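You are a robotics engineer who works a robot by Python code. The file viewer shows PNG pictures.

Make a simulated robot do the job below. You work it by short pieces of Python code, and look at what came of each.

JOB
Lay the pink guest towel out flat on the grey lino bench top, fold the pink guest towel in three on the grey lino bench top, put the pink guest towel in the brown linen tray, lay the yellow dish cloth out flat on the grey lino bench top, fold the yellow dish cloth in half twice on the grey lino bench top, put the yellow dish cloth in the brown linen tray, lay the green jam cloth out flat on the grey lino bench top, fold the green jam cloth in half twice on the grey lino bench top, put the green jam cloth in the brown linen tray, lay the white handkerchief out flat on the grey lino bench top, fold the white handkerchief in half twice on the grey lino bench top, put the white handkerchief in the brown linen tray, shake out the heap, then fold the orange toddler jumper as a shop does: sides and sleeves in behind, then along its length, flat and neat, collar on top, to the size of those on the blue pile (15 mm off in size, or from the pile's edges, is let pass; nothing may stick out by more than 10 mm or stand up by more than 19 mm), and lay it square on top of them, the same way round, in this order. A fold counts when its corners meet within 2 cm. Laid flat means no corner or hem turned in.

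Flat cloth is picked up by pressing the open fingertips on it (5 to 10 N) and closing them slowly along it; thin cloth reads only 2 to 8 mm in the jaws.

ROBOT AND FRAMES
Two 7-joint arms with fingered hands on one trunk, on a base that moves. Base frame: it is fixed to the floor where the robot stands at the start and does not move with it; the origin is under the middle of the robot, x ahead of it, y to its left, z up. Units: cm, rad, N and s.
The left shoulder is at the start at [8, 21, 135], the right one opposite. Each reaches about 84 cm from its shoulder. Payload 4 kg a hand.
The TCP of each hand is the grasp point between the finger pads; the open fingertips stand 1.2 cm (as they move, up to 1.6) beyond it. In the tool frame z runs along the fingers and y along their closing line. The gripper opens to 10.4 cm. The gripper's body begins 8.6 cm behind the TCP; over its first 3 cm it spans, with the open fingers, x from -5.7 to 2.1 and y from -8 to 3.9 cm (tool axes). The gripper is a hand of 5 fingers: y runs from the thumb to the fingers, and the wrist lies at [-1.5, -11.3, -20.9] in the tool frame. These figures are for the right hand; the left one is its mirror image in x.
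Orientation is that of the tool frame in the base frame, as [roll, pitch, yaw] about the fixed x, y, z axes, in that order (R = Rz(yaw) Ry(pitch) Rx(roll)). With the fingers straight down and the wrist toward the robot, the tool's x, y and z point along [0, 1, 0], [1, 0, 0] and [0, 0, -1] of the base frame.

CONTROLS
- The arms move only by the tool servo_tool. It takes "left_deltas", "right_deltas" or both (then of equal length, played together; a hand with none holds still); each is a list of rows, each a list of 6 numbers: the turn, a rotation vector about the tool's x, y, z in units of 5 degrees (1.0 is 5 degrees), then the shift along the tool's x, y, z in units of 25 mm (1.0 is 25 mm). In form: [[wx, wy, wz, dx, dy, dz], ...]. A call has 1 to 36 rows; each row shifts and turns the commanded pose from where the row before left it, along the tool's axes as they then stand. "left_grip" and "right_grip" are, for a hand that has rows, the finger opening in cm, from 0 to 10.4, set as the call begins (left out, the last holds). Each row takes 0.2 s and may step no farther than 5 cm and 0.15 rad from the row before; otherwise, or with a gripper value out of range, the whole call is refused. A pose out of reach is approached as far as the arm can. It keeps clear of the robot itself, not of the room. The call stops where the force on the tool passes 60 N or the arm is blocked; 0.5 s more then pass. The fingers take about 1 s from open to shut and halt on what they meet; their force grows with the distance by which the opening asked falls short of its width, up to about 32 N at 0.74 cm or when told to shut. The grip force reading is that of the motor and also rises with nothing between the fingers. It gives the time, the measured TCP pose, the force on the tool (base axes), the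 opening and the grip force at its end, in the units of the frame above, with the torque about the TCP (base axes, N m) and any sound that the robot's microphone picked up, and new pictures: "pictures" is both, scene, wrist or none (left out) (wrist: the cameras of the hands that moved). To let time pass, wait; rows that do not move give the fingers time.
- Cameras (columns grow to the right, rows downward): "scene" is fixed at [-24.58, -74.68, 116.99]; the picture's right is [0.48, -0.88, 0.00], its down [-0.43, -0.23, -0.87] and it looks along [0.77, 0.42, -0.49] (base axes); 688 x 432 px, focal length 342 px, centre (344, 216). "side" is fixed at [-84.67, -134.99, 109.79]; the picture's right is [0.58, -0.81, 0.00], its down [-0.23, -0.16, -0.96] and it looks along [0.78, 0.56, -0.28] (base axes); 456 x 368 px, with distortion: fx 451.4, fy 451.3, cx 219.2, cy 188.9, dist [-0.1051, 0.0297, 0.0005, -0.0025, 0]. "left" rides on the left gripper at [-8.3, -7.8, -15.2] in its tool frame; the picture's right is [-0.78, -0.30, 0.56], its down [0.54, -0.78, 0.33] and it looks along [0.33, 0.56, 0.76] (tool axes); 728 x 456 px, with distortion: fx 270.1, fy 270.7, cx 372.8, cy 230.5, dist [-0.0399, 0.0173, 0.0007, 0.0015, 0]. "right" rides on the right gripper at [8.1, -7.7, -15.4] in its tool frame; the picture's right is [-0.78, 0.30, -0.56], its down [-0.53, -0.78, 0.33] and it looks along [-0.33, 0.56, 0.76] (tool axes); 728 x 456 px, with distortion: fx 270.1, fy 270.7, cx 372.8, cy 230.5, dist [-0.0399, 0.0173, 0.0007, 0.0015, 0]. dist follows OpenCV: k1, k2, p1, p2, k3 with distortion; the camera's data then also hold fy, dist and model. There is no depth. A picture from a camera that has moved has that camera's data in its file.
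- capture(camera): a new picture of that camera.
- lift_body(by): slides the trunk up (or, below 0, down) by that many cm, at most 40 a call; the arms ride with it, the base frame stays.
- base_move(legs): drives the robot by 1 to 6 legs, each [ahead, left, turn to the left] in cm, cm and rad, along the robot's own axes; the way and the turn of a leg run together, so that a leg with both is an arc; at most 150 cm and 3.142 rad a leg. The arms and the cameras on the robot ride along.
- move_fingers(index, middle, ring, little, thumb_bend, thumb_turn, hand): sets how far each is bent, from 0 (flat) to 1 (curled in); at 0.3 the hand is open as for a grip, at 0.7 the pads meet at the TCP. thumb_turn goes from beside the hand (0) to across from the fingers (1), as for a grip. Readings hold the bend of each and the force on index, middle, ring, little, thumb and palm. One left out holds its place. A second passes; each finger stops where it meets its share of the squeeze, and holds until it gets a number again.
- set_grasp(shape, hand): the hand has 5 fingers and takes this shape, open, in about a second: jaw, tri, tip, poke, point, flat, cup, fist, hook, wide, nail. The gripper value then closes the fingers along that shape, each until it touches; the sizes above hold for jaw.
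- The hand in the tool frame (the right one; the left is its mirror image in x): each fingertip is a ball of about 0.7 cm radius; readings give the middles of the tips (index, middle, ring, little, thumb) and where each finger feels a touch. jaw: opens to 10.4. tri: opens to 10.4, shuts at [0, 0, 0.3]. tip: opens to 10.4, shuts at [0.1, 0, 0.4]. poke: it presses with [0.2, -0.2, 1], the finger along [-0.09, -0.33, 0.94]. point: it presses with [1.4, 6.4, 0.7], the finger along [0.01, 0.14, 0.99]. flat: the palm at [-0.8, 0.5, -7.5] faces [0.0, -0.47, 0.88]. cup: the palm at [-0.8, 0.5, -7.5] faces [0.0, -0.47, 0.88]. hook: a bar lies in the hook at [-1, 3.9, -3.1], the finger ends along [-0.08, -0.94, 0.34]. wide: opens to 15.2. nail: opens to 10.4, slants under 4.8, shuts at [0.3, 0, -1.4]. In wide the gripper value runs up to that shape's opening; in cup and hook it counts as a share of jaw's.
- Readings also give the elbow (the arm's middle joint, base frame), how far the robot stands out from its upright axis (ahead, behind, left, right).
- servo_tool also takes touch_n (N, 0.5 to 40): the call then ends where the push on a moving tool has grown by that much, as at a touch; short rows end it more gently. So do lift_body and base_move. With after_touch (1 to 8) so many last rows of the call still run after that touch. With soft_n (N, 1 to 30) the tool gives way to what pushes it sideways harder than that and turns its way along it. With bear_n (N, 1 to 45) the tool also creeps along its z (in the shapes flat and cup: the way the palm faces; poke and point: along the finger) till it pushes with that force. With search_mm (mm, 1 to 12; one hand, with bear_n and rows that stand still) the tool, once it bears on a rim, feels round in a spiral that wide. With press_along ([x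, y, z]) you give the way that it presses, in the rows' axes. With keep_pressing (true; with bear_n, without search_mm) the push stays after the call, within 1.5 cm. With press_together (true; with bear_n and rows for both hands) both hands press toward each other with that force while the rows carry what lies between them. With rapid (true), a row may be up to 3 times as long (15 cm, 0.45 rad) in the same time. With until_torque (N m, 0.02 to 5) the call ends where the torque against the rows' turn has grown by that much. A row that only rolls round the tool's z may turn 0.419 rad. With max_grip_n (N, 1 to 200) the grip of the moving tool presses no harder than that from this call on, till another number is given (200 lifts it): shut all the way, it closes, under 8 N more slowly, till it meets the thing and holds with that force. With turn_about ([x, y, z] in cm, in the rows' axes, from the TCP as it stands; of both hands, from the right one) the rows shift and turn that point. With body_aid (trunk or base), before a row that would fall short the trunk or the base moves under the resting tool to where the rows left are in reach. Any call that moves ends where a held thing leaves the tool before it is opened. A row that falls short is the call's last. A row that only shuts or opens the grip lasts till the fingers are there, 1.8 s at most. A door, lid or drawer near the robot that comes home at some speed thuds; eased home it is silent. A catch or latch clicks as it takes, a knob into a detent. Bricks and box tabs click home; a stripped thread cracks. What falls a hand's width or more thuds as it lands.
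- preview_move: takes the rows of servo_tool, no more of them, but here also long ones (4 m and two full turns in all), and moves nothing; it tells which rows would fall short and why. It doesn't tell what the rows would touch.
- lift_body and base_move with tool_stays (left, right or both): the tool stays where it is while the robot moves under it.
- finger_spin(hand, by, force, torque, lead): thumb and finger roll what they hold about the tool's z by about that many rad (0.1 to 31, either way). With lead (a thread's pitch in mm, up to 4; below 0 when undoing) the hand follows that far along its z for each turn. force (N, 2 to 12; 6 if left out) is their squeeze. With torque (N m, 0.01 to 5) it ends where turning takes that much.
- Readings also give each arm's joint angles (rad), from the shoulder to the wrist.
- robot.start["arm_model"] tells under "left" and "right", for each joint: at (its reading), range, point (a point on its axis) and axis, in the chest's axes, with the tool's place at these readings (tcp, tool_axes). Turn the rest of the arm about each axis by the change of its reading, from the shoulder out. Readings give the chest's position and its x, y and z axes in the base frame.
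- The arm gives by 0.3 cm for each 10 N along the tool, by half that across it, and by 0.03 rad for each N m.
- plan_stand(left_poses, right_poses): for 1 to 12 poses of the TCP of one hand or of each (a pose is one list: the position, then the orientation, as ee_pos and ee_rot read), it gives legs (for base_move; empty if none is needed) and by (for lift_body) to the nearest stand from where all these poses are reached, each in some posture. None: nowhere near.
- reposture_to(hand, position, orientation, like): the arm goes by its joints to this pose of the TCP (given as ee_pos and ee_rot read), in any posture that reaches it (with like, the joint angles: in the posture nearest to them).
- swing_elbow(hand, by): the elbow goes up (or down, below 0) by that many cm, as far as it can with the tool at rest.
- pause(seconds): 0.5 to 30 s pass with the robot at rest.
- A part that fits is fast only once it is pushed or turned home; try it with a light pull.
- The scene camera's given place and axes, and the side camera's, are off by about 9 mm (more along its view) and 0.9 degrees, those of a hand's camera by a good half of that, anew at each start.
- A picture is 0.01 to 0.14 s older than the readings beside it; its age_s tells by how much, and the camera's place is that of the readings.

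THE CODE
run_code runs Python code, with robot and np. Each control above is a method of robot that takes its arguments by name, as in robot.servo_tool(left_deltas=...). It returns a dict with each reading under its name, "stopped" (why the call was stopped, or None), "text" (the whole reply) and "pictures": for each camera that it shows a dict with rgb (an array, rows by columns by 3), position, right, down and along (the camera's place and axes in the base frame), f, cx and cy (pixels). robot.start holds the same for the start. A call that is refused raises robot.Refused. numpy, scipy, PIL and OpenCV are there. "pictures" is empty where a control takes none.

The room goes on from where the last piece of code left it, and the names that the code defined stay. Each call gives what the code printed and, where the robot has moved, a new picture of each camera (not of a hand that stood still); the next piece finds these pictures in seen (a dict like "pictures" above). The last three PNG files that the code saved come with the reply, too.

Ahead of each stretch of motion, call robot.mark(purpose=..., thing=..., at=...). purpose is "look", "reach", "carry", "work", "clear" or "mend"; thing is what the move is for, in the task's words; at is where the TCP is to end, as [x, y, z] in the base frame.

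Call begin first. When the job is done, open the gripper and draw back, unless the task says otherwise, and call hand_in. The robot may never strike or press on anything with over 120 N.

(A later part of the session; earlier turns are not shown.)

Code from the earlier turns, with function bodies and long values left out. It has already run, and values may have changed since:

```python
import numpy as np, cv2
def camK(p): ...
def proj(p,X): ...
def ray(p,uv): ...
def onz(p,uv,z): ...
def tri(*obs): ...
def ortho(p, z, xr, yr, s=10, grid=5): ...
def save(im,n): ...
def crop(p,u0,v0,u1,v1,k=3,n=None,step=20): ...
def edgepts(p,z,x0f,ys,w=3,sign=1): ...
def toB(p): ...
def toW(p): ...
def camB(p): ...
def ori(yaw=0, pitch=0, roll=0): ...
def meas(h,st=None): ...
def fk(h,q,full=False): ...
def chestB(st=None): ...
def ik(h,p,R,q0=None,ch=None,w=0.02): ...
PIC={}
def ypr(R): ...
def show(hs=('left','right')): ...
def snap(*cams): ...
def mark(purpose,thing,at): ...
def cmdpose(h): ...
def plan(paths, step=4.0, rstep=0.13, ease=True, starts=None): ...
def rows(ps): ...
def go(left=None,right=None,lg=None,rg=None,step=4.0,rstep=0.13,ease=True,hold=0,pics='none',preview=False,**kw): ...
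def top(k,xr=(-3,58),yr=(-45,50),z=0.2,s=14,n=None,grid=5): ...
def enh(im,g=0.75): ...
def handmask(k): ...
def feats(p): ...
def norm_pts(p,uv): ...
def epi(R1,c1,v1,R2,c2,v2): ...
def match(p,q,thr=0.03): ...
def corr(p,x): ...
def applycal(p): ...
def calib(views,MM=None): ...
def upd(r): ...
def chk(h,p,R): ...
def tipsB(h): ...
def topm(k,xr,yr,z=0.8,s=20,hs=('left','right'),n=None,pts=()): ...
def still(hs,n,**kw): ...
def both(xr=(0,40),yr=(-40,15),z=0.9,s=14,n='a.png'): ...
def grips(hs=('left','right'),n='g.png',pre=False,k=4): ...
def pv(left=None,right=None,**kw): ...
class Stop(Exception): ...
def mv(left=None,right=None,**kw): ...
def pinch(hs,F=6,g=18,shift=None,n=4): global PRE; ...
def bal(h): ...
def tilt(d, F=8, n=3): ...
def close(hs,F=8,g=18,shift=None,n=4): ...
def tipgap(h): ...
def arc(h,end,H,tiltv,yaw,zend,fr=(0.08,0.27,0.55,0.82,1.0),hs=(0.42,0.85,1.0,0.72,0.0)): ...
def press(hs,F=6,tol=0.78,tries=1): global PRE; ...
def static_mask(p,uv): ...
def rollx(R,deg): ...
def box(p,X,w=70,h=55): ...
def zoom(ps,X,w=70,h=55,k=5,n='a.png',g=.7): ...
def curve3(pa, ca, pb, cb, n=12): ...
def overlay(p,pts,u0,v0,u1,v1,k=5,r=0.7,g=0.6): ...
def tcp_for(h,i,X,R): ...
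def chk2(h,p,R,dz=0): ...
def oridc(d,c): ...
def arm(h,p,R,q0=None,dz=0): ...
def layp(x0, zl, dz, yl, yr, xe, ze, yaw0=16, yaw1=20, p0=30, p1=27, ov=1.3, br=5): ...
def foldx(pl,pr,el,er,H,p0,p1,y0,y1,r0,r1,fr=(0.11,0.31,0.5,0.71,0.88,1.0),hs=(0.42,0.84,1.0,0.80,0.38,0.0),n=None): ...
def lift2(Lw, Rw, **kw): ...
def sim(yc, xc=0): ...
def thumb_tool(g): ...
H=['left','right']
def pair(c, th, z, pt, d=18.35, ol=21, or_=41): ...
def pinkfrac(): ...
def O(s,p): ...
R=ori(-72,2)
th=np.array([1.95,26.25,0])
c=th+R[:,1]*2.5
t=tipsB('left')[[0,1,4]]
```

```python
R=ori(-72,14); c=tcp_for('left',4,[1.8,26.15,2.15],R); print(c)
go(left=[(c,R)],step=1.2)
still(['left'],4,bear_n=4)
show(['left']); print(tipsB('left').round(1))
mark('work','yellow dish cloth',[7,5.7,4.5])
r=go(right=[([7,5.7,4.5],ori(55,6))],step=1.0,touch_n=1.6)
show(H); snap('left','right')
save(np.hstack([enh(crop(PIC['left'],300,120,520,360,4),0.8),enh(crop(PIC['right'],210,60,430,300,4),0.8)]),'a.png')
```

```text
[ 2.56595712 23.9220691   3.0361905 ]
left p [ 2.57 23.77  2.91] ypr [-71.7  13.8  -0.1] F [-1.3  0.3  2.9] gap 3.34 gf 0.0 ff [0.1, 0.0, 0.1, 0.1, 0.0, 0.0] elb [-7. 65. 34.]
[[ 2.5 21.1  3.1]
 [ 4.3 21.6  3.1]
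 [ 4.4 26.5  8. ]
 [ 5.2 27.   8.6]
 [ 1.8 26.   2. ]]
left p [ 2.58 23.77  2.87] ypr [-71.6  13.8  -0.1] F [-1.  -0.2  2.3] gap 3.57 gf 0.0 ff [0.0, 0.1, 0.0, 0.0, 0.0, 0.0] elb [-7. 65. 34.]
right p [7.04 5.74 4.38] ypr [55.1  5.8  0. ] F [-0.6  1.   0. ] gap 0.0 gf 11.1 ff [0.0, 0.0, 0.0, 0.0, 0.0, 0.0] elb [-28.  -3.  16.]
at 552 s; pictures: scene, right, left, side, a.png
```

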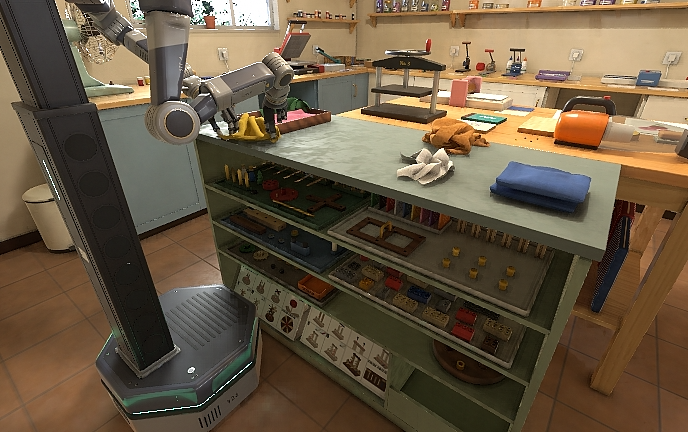

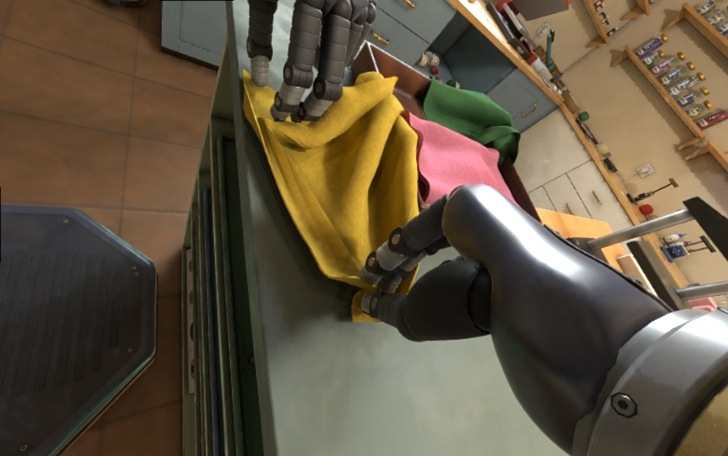

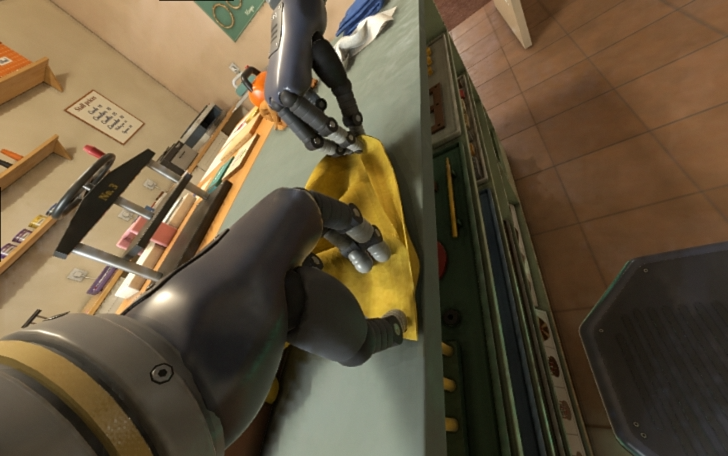

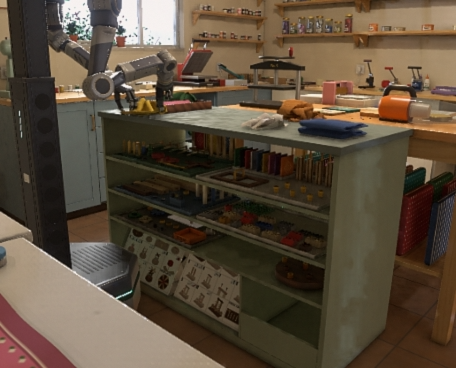

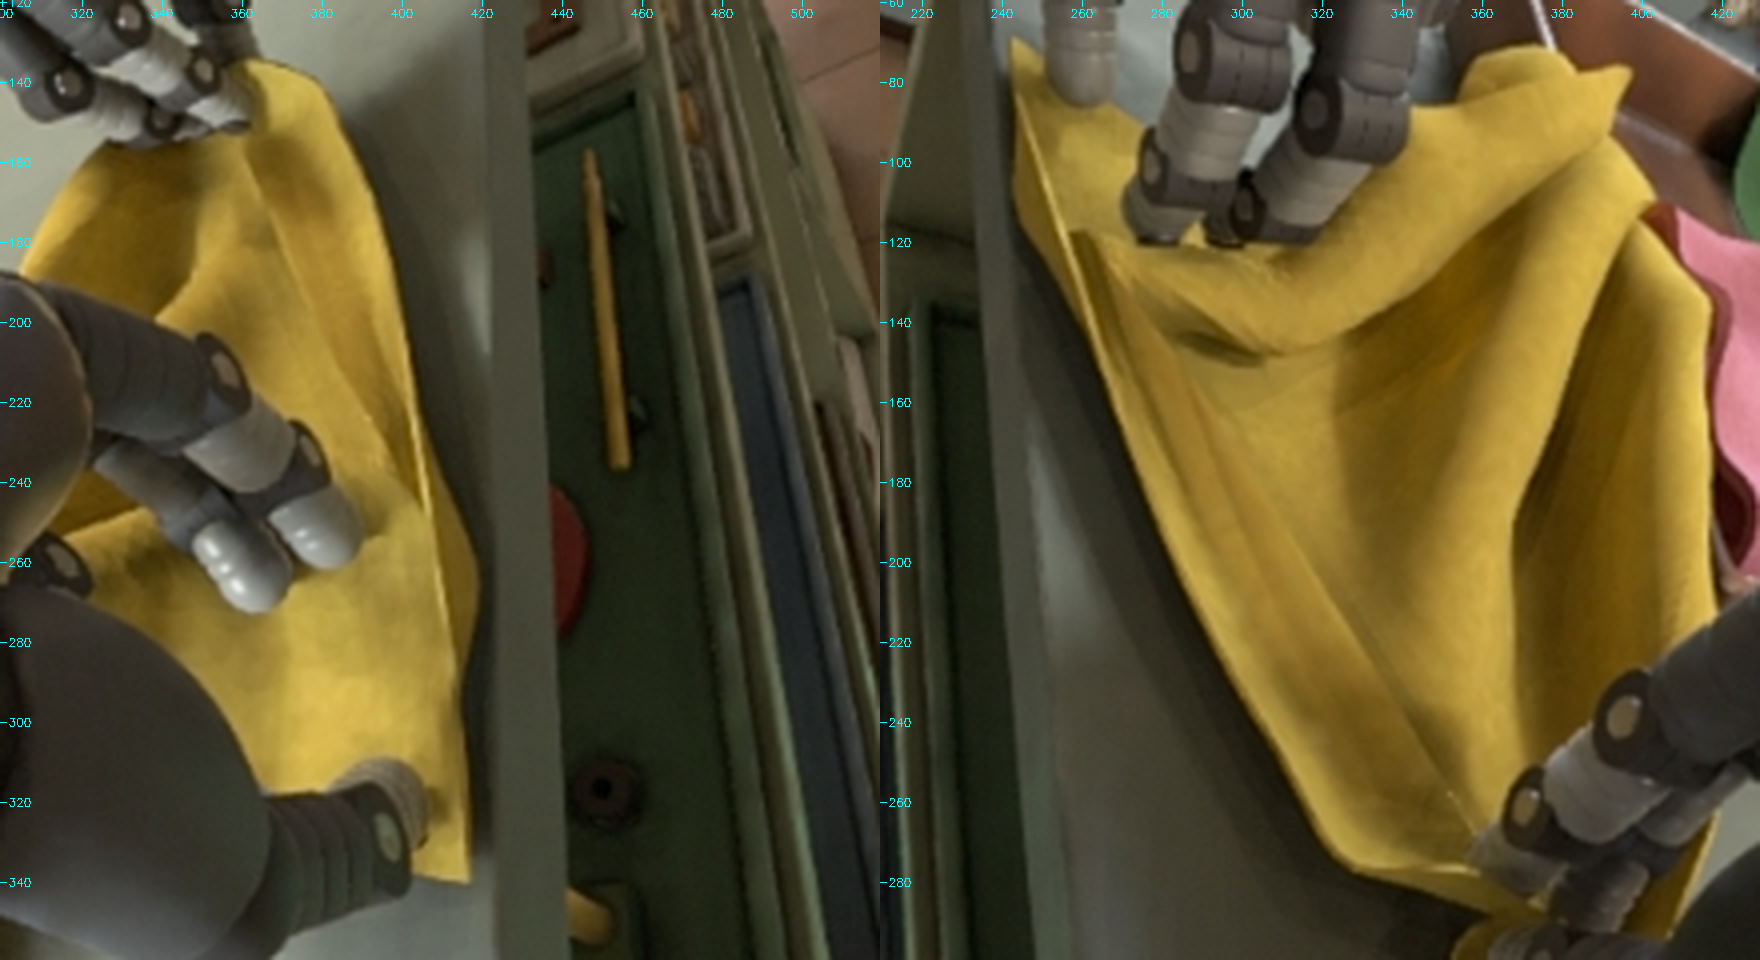

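```python
mark('reach','yellow dish cloth',[3,23.8,2.3])
R=ori(-66,0); t=tipsB('left')[4]; c=tcp_for('left',4,t+[0,0,0.0],R); print(c)
go(left=[(c,R)],right=[([7,7.0,4.2],ori(55,6))],step=0.6,rstep=0.08)
press(['left'],6)
close(['left'],F=6,g=11,shift=(0.3,-0.7))
grips(['left'],pre=True); snap('right')
```

```text
[ 2.8482426  23.72704275  2.28033925]
bal {'left': (4.0, -0.0, 0.96)}
left pressed [ 2.72 23.98  2.25] [-66.2, 0.4, -0.1]
left mid ([2.64, 2.59], (5.6, -1.22, -0.03)) dt 1.4 now [ 3.13 23.22  2.33] tipgap [0.57, 0.31] gap 0.0 F [-0.4, 1.2, 5.6]
at 557 s; pictures: scene, right, left, side, g.png
```

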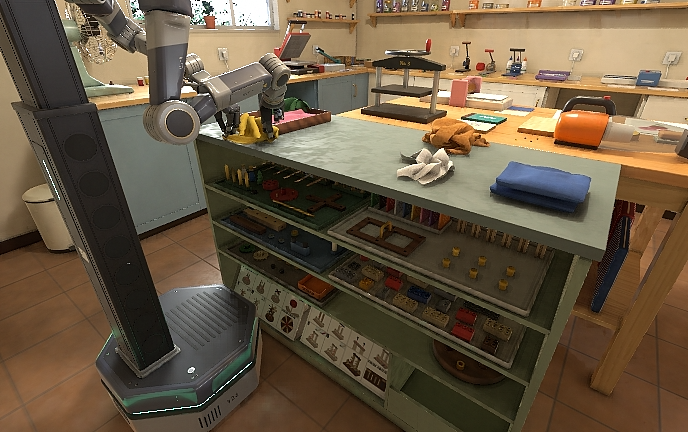

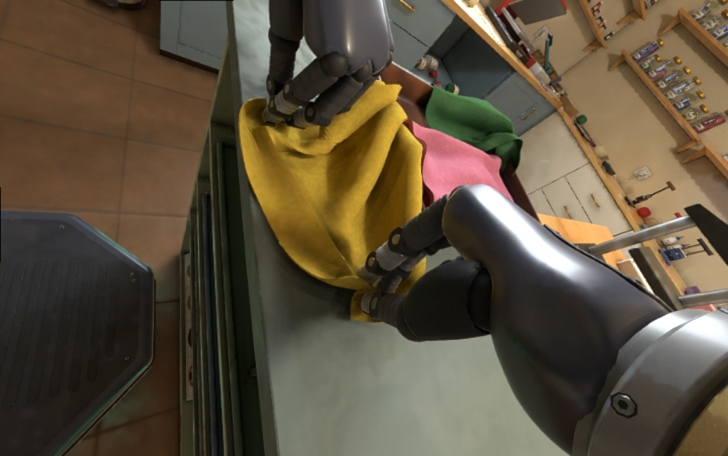

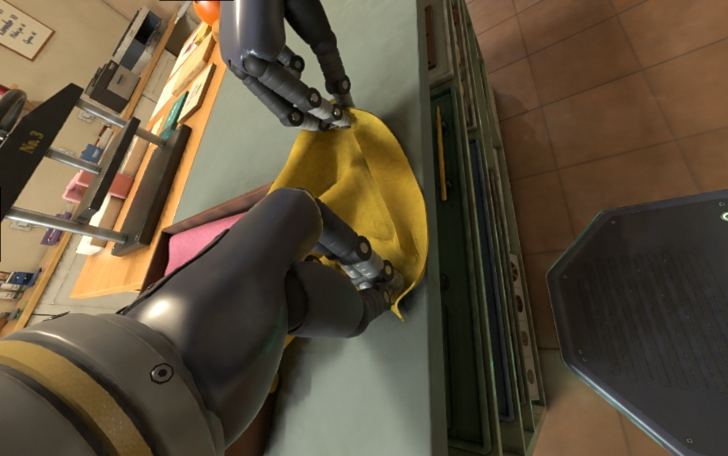

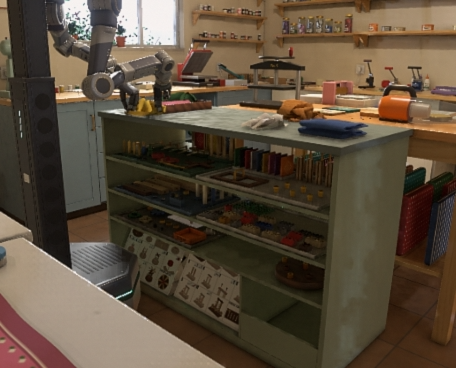

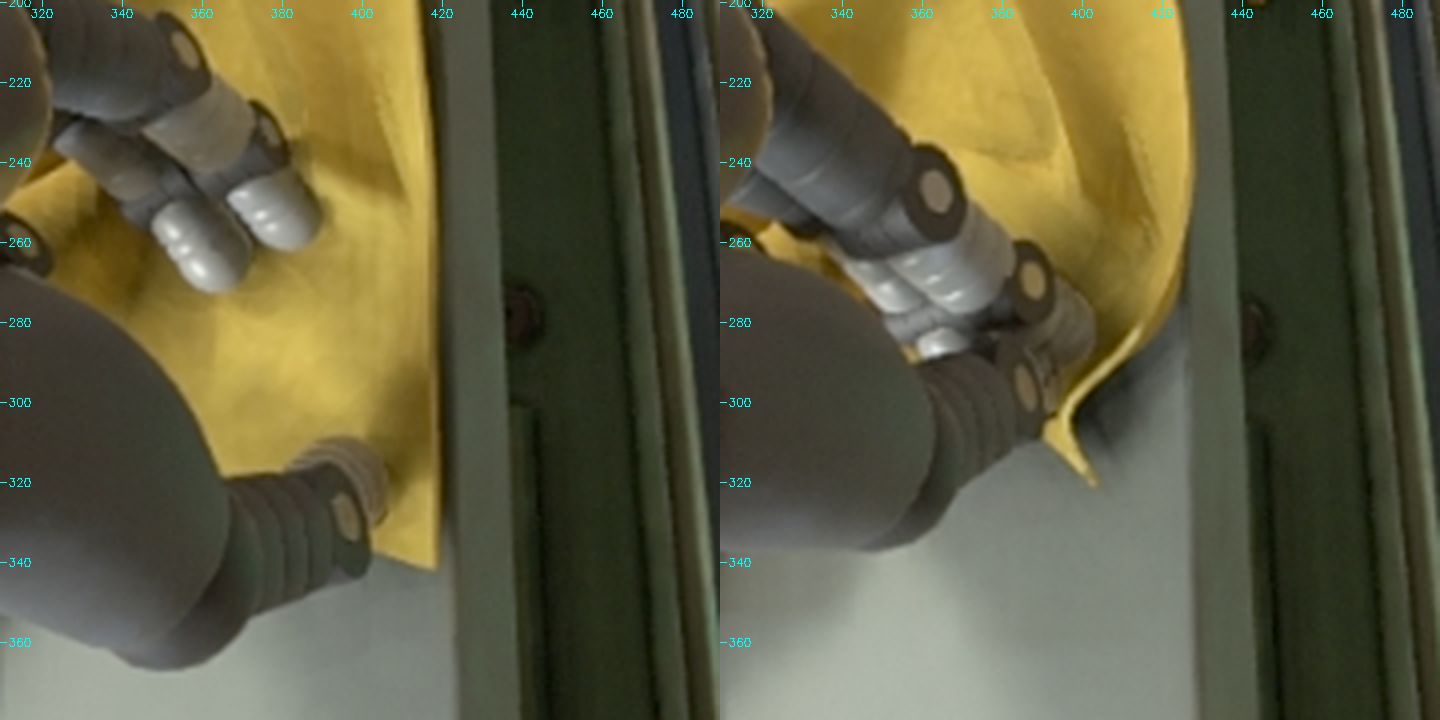

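```python
p,R=meas('left')
mark('work','yellow dish cloth',p+[0.5,0,2.4])
r=go(left=[(p+[0.5,0,2.4],R)],step=1.0)
show(['left']); print(tipgap('left')); snap('left','right')
save(np.hstack([enh(crop(PIC['left'],310,200,490,380,5),0.8),enh(crop(PIC['right'],210,30,390,210,5),0.8)]),'a.png')
```

```text
left p [ 3.6  23.21  4.58] ypr [-66.2   0.3   0. ] F [-0.1 -0.5 -0.8] gap 0.0 gf 10.9 ff [0.0, 0.1, 0.1, 0.0, 0.0, 0.1] elb [-4. 63. 33.]
[0.64, 0.86]
at 560 s; pictures: scene, left, side, a.png
```

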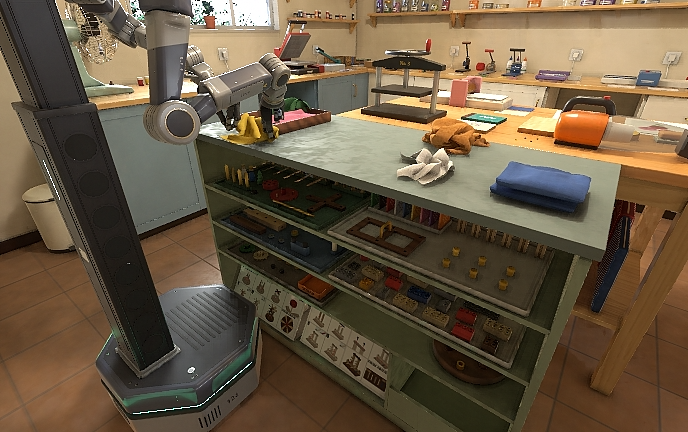

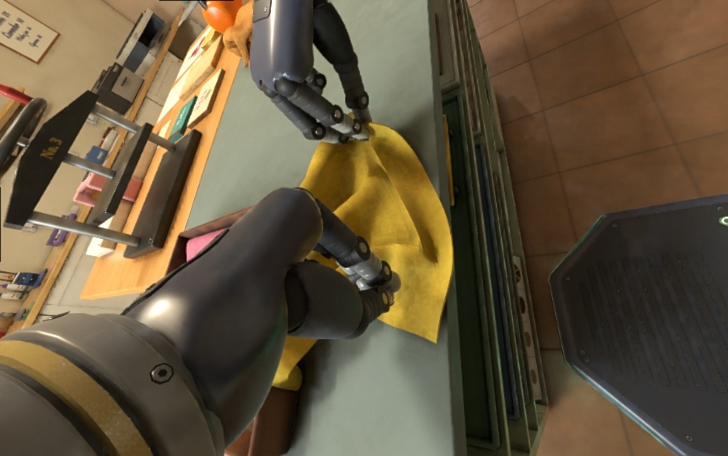

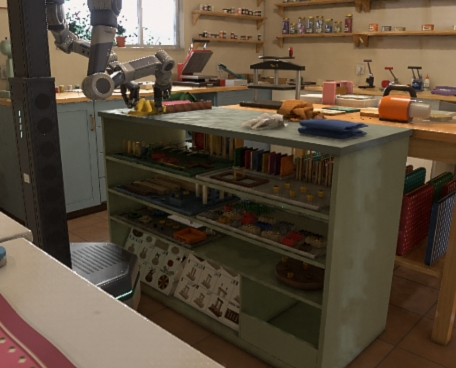

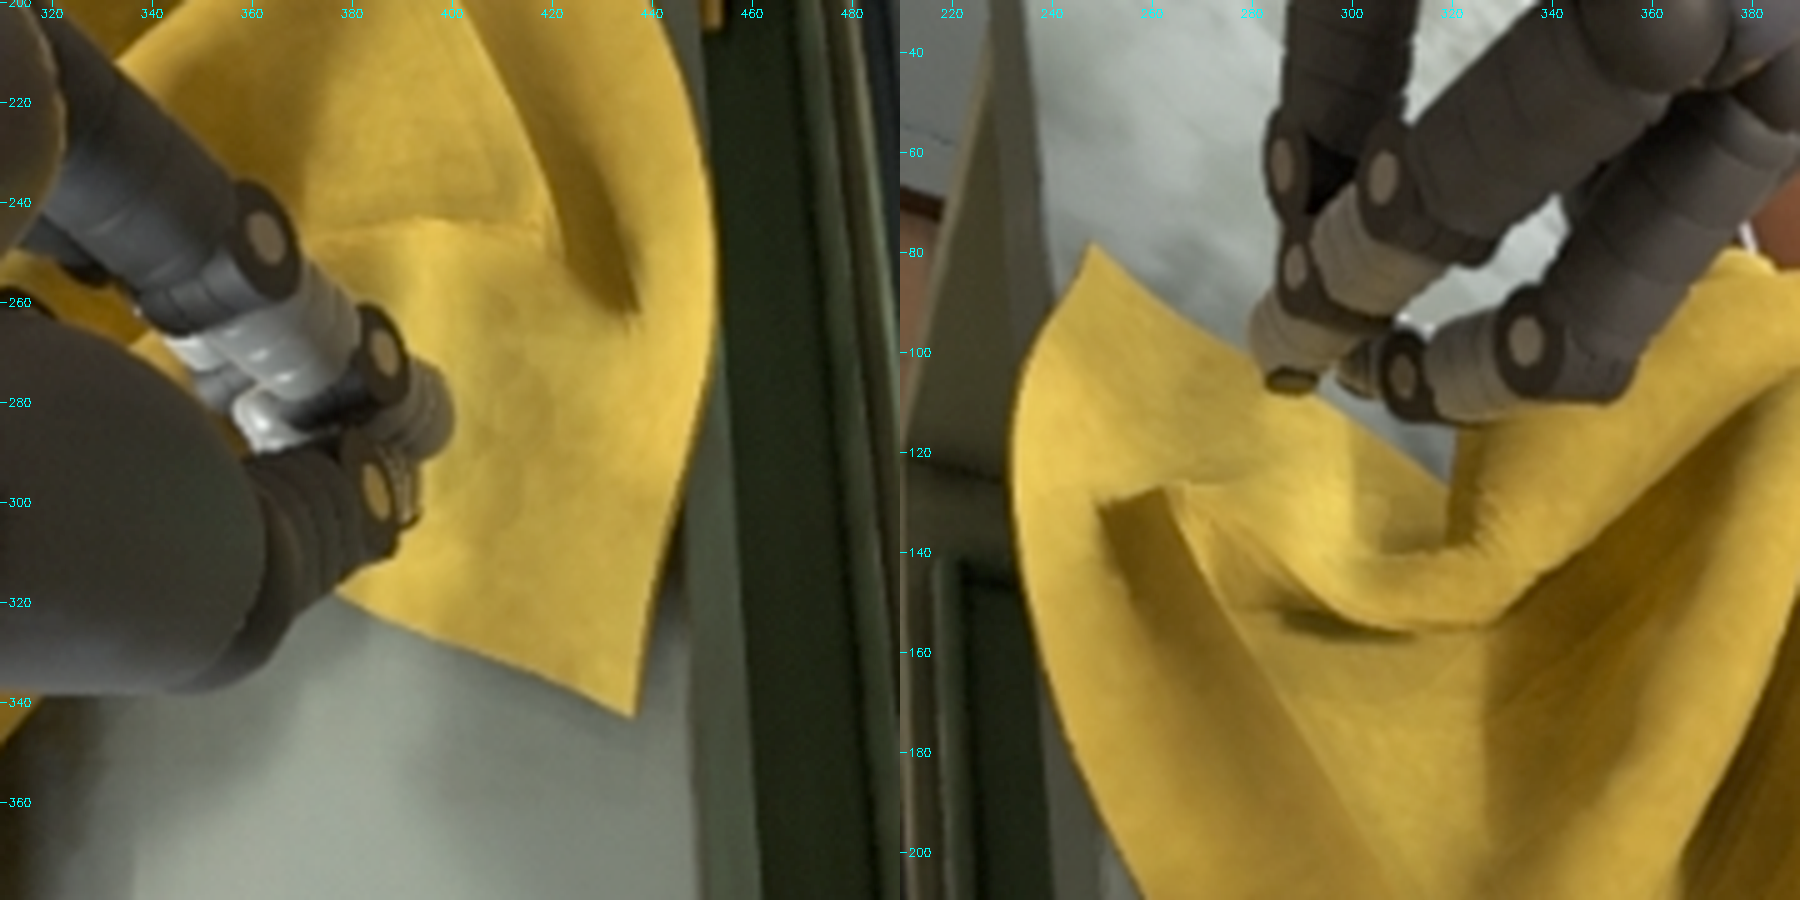

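```python
print(tri((PIC['right'],(248,77.5)),(PIC['left'],(436.5,343))), onz(PIC['left'],(436.5,343),0.7))
save(np.hstack([top('left',(-3,16),(12,34),z=0.8,s=36,grid=2),top('right',(-3,16),(12,34),z=0.8,s=36,grid=2)]),'a.png')
```

```text
(array([ 0.80727921, 26.80273487,  1.56556393]), [0.03, 0.03]) [ 1.12325713 26.80833548  0.7       ]
at 560 s; pictures: a.png
```

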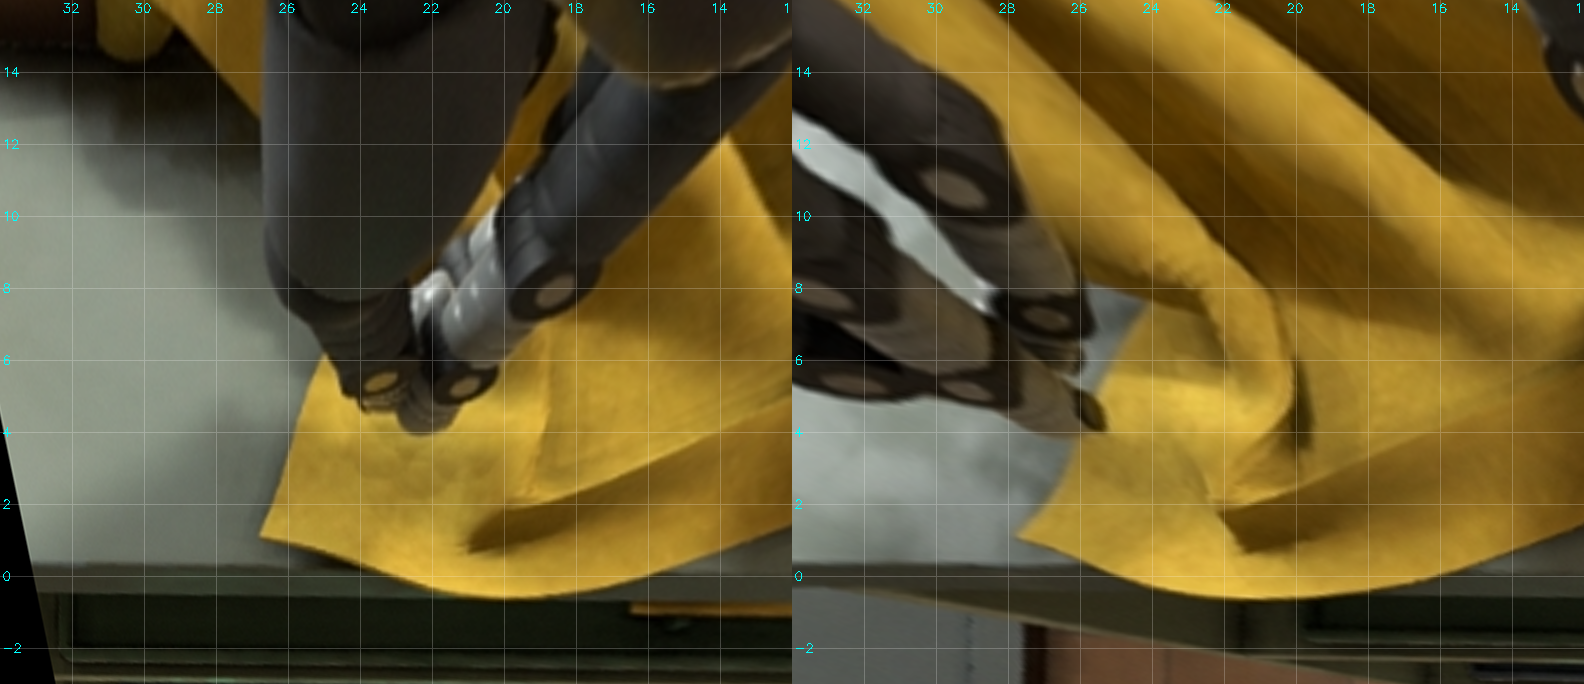

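```python
R=ori(-37,-2); th=np.array([2.0,25.45,0]); c=th+R[:,1]*2.55
mark('mend','yellow dish cloth',[c[0],c[1],2.3])
go(left=[([c[0],c[1],4.3],R)],lg=3.6,step=1.0,rstep=0.12)
snap('left'); t=tipsB('left')[[0,1,4]]; t[:,2]=0.8; print(t.round(1))
save(overlay(PIC['left'],t,320,200,500,380,5),'a.png')
```

```text
[[ 5.4 21.6  0.8]
 [ 6.4 23.1  0.8]
 [ 1.8 25.5  0.8]]
at 562 s; pictures: scene, left, side, a.png
```

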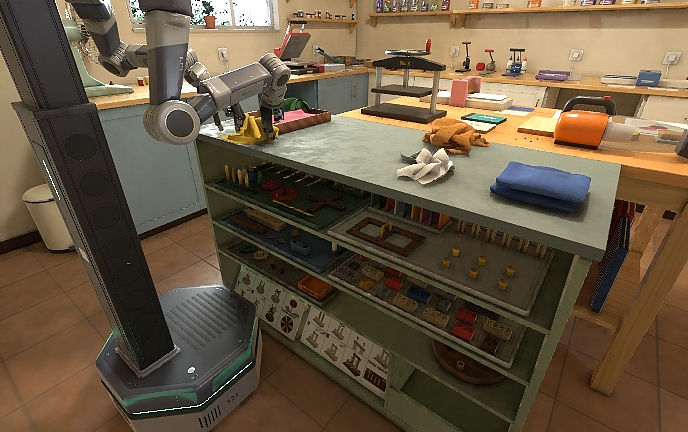

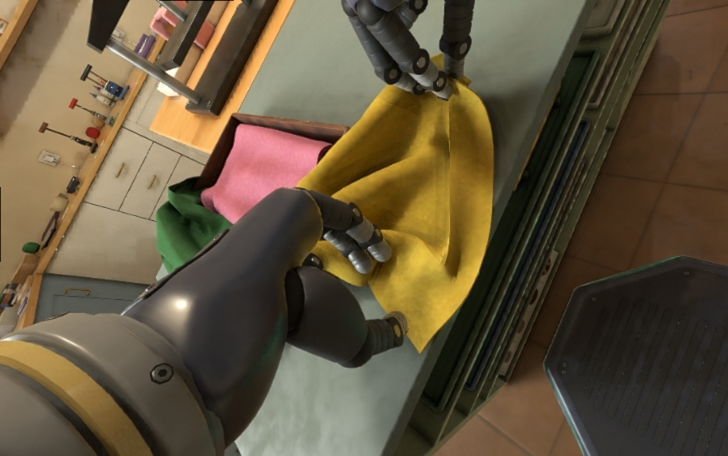

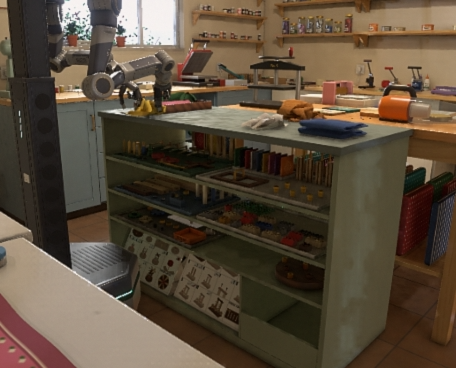

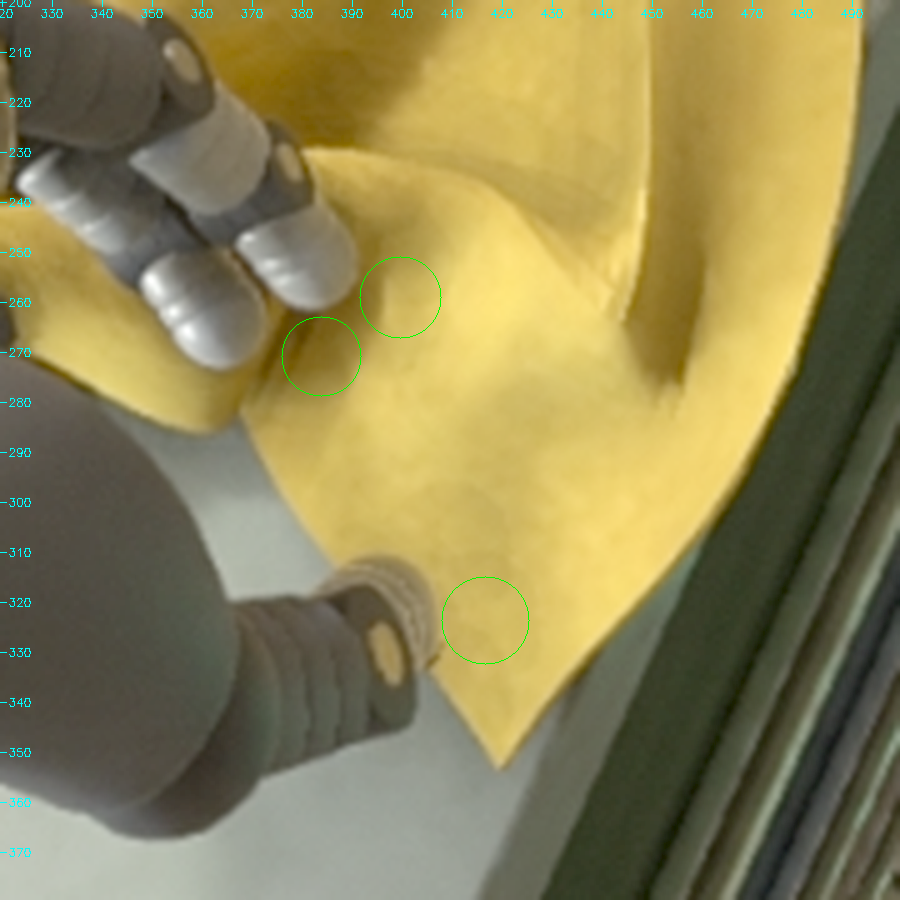

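```python
p,R=cmdpose('left')
go(left=[([p[0]-0.1,p[1]+0.1,2.55],R)],step=1.0)
press(['left'],8)
close(['left'],F=8,g=11)
grips(['left'],pre=True)
```

```text
bal {'left': (8.8, 0.9, 0.41)}
bal {'left': (8.8, 1.05, 0.59)}
left pressed [ 3.92 23.98  2.29] [-37.1, -0.3, 0.3]
left mid ([1.56, 1.93], (10.0, -0.34, 0.42)) dt 1.5 now [ 3.9  23.99  2.29] tipgap [0.63, 1.1] gap 0.01 F [0.4, -1.3, 8.4]
at 569 s; pictures: scene, left, side, g.png
```

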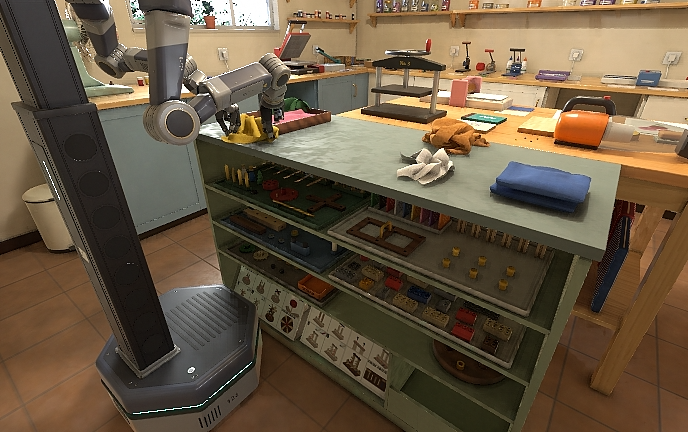

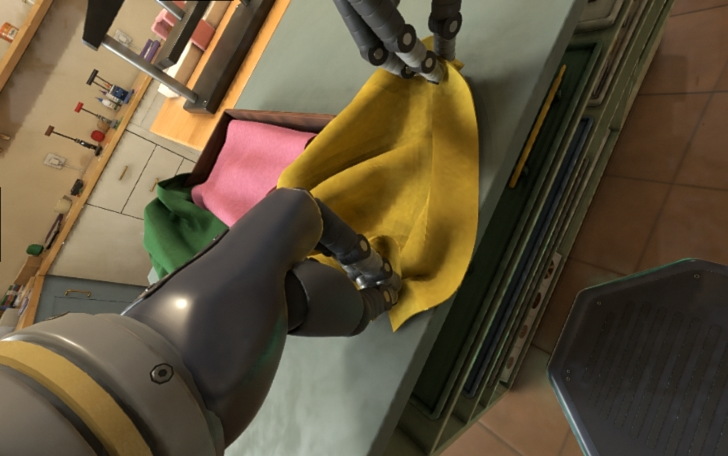

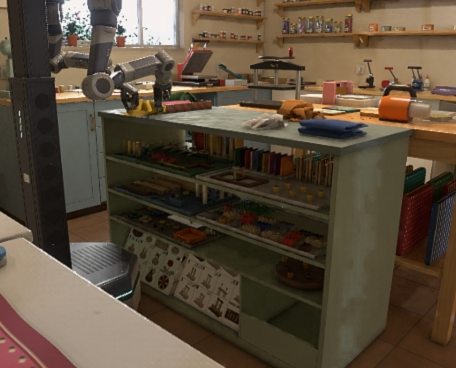

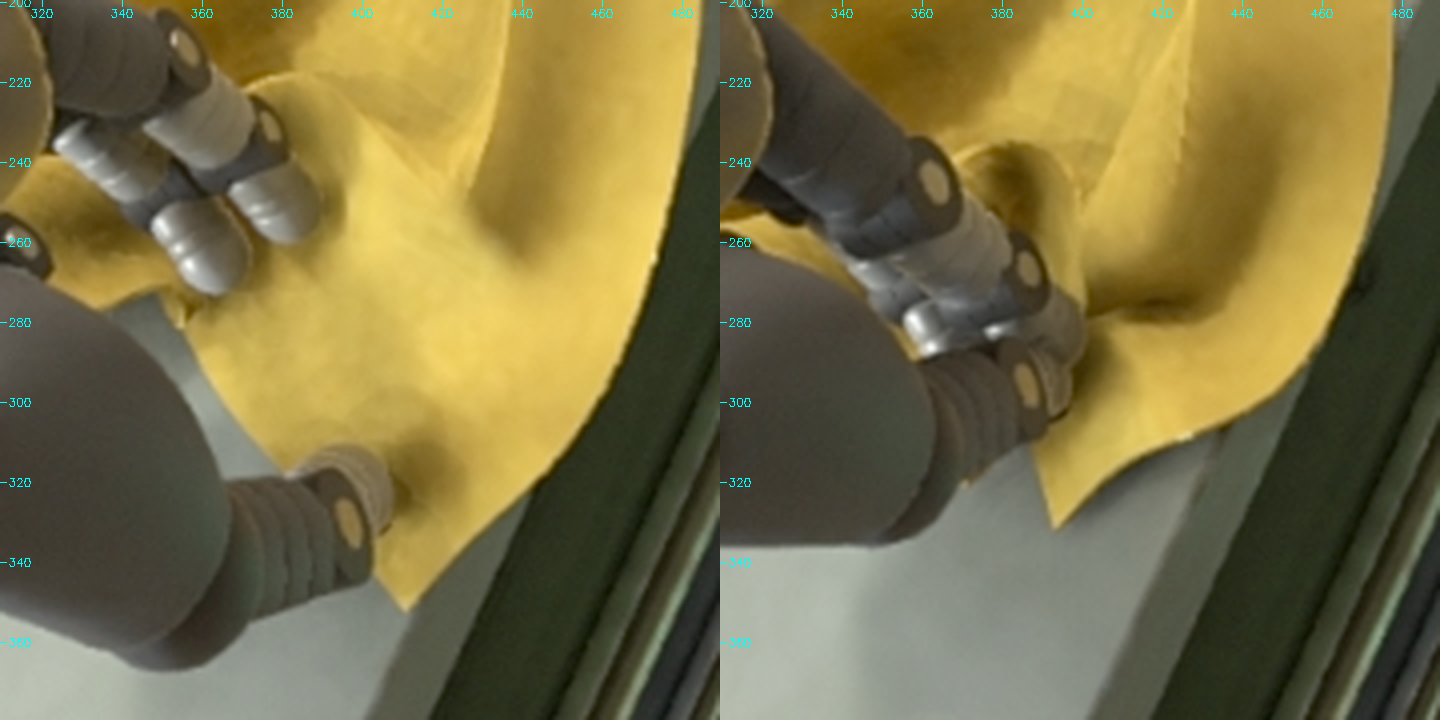

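```python
p,R=meas('left')
r=go(left=[(p+[0.6,0,2.6],R)],step=1.0)
show(['left']); print(tipgap('left')); snap('left','right')
save(np.hstack([enh(crop(PIC['left'],310,200,490,380,5),0.8),enh(crop(PIC['right'],210,30,390,210,5),0.8)]),'a.png')
```

```text
left p [ 4.54 24.11  4.71] ypr [-37.2  -0.4   0.3] F [-0.3 -0.6  0. ] gap 0.01 gf 10.9 ff [0.0, 0.0, 0.0, 0.0, 0.0, 0.0] elb [-10.  61.  25.]
[0.39, 0.24]
at 571 s; pictures: scene, left, side, a.png
```

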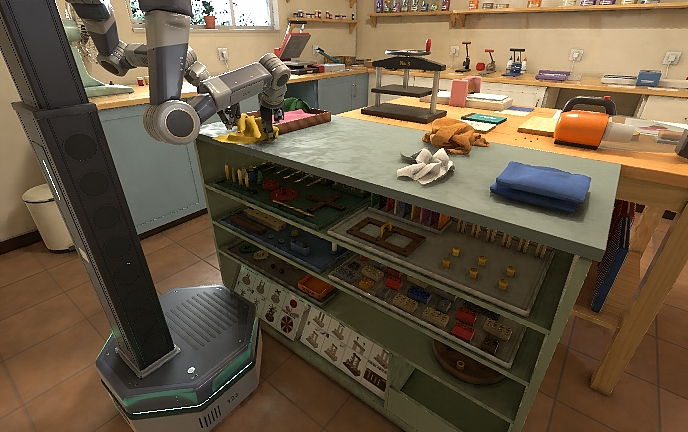

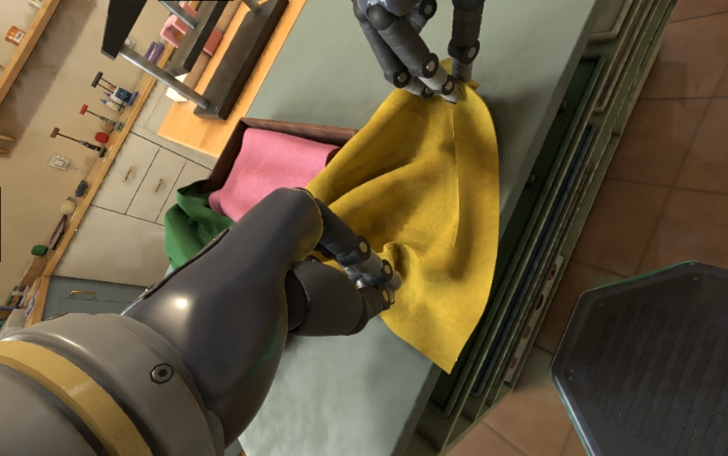

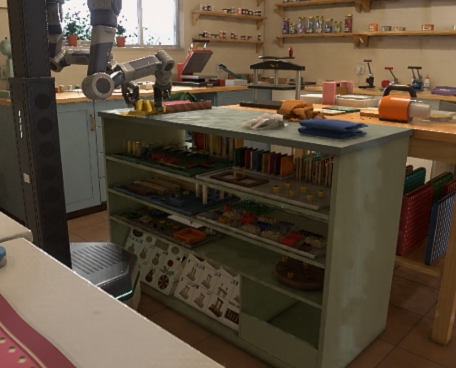

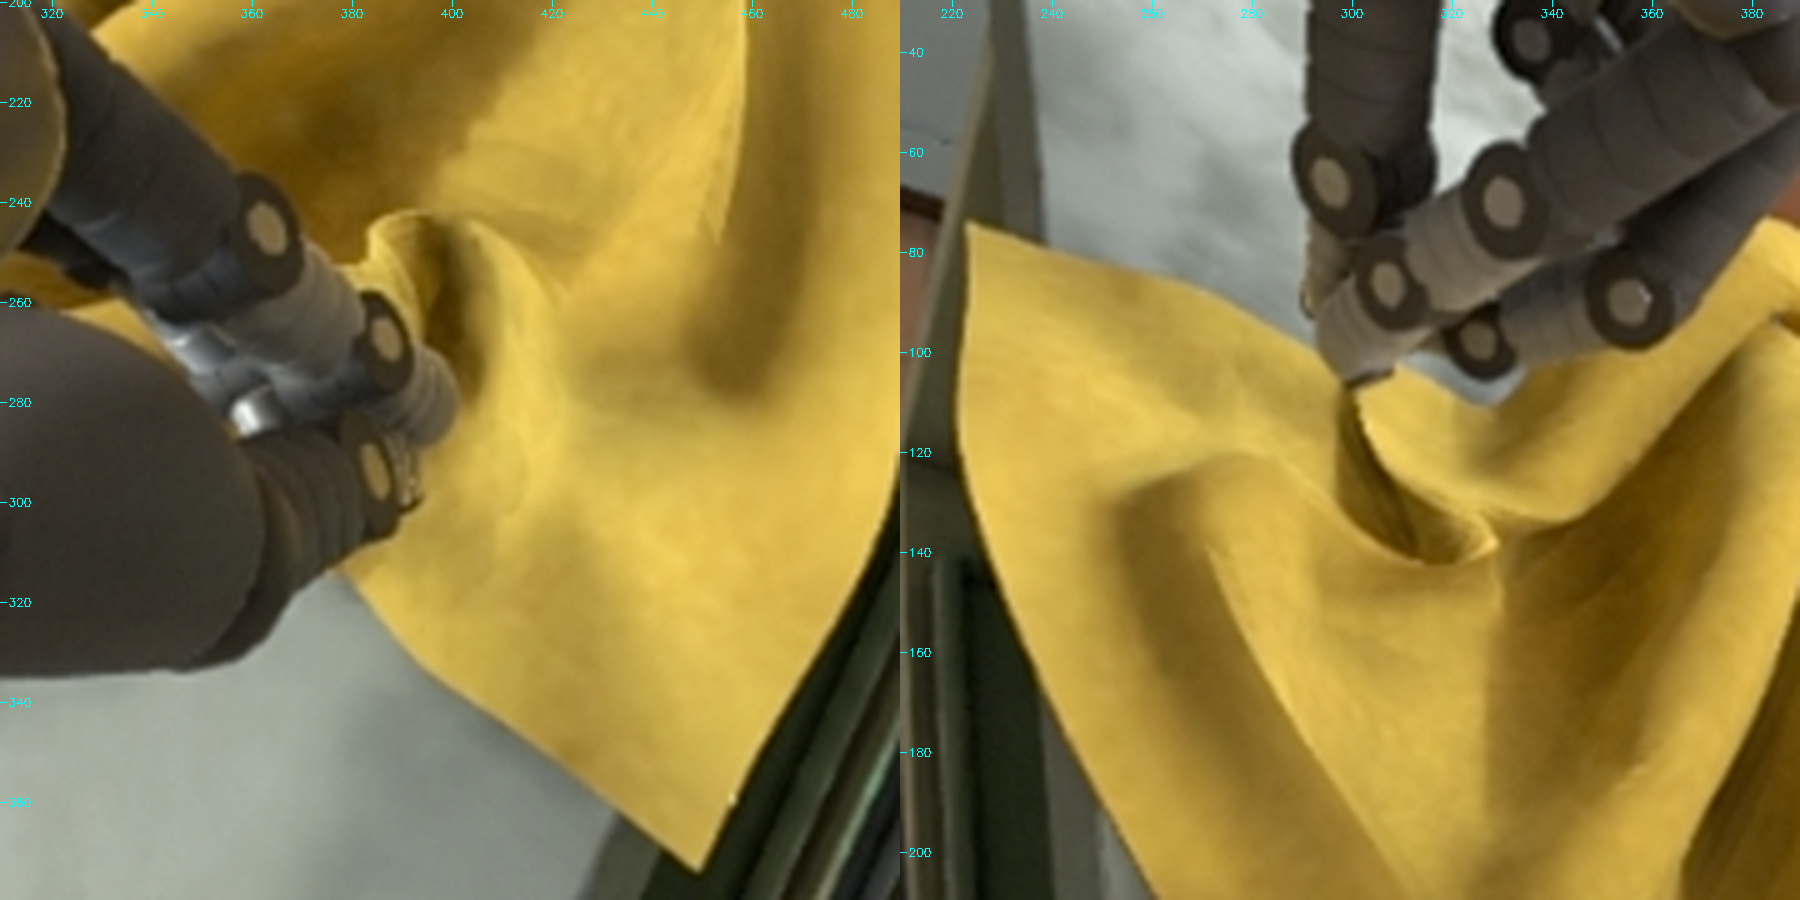

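```python
print(tri((PIC['right'],(223,74)),(PIC['left'],(449.5,374))))
save(np.hstack([top('left',(-5,14),(12,34),z=1.2,s=36,grid=2),top('right',(-5,14),(12,34),z=1.2,s=36,grid=2)]),'a.png')
for yw,pt in((-45,45),(-55,45),(-45,35),(-35,40),(-60,55)):
    R=ori(yw,pt); print(yw,pt,pv([([1,26,7],ori((yw-37)/2,pt/2)),([-2,26,2],R)],None)); arm('left',[-2,26,2],R)
```

```text
(array([-0.99177905, 27.57675356,  0.49855493]), [0.08, 0.08])
PREVIEW: left hand would fall short: row 4, 5, 6, 7, 8 (row 4: joint 3 at its end (1 is at the shoulder); short by 0.7 cm and 0.087 rad; another posture of the arm reaches the last pose; with body_aid the robot looks for a place from which the rows are in reach)
-45 45 False
left [-2 26  2] err 8.8 elb [-22.  66.  26.] wr [-7. 43. 13.] cam [-19.  32.   7.] q [ 1.51  0.86 -2.57  1.75 -2.45 -0.3   3.  ] margin 0.00 j2
PREVIEW: left hand would fall short: row 4, 5, 6, 7, 8 (row 4: joint 3 at its end (1 is at the shoulder); short by 0.5 cm and 0.052 rad; another posture of the arm reaches the last pose; with body_aid the robot looks for a place from which the rows are in reach)
-55 45 False
left [-2 26  2] err 5.0 elb [-29.  63.  24.] wr [-8. 48.  9.] cam [-18.  35.   7.] q [ 1.87  0.77 -2.57  1.62 -0.47  0.62  0.78] margin 0.00 j2
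PREVIEW: left hand would fall short: row 4, 5, 6, 7 (row 4: joint 3 at its end (1 is at the shoulder); short by 0.8 cm and 0.07 rad; another posture of the arm reaches the last pose; with body_aid the robot looks for a place from which the rows are in reach)
-45 35 False
left [-2 26  2] err 6.9 elb [-27.  65.  26.] wr [-8. 44. 15.] cam [-19.  31.  10.] q [ 1.75  0.84 -2.57  1.85 -0.75  0.15  1.22] margin 0.00 j2
PREVIEW: left hand would fall short: row 4, 5, 6, 7 (row 4: joint 3 at its end (1 is at the shoulder); short by 1.3 cm and 0.14 rad; another posture of the arm reaches the last pose; with body_aid the robot looks for a place from which the rows are in reach)
-35 40 False
left [-2 26  2] err 10.2 elb [-23.  65.  26.] wr [-8. 42. 15.] cam [-20.  28.   9.] q [ 1.58  0.84 -2.57  1.84 -1.57 -0.18  2.16] margin 0.00 j2
PREVIEW: left hand would fall short: row 5, 6, 7, 8, 9, 10 (row 5: joint 3 at its end (1 is at the shoulder); short by 0.8 cm and 0.105 rad; another posture of the arm reaches the last pose; with body_aid the robot looks for a place from which the rows are in reach)
-60 55 False
left [-2 26  2] err 3.6 elb [-29.  61.  23.] wr [-8. 49.  4.] cam [-18.  37.   4.] q [ 1.87  0.68 -2.57  1.41 -0.35  0.94  0.6 ] margin 0.00 j0
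at 576 s; pictures: scene, side, a.png
```

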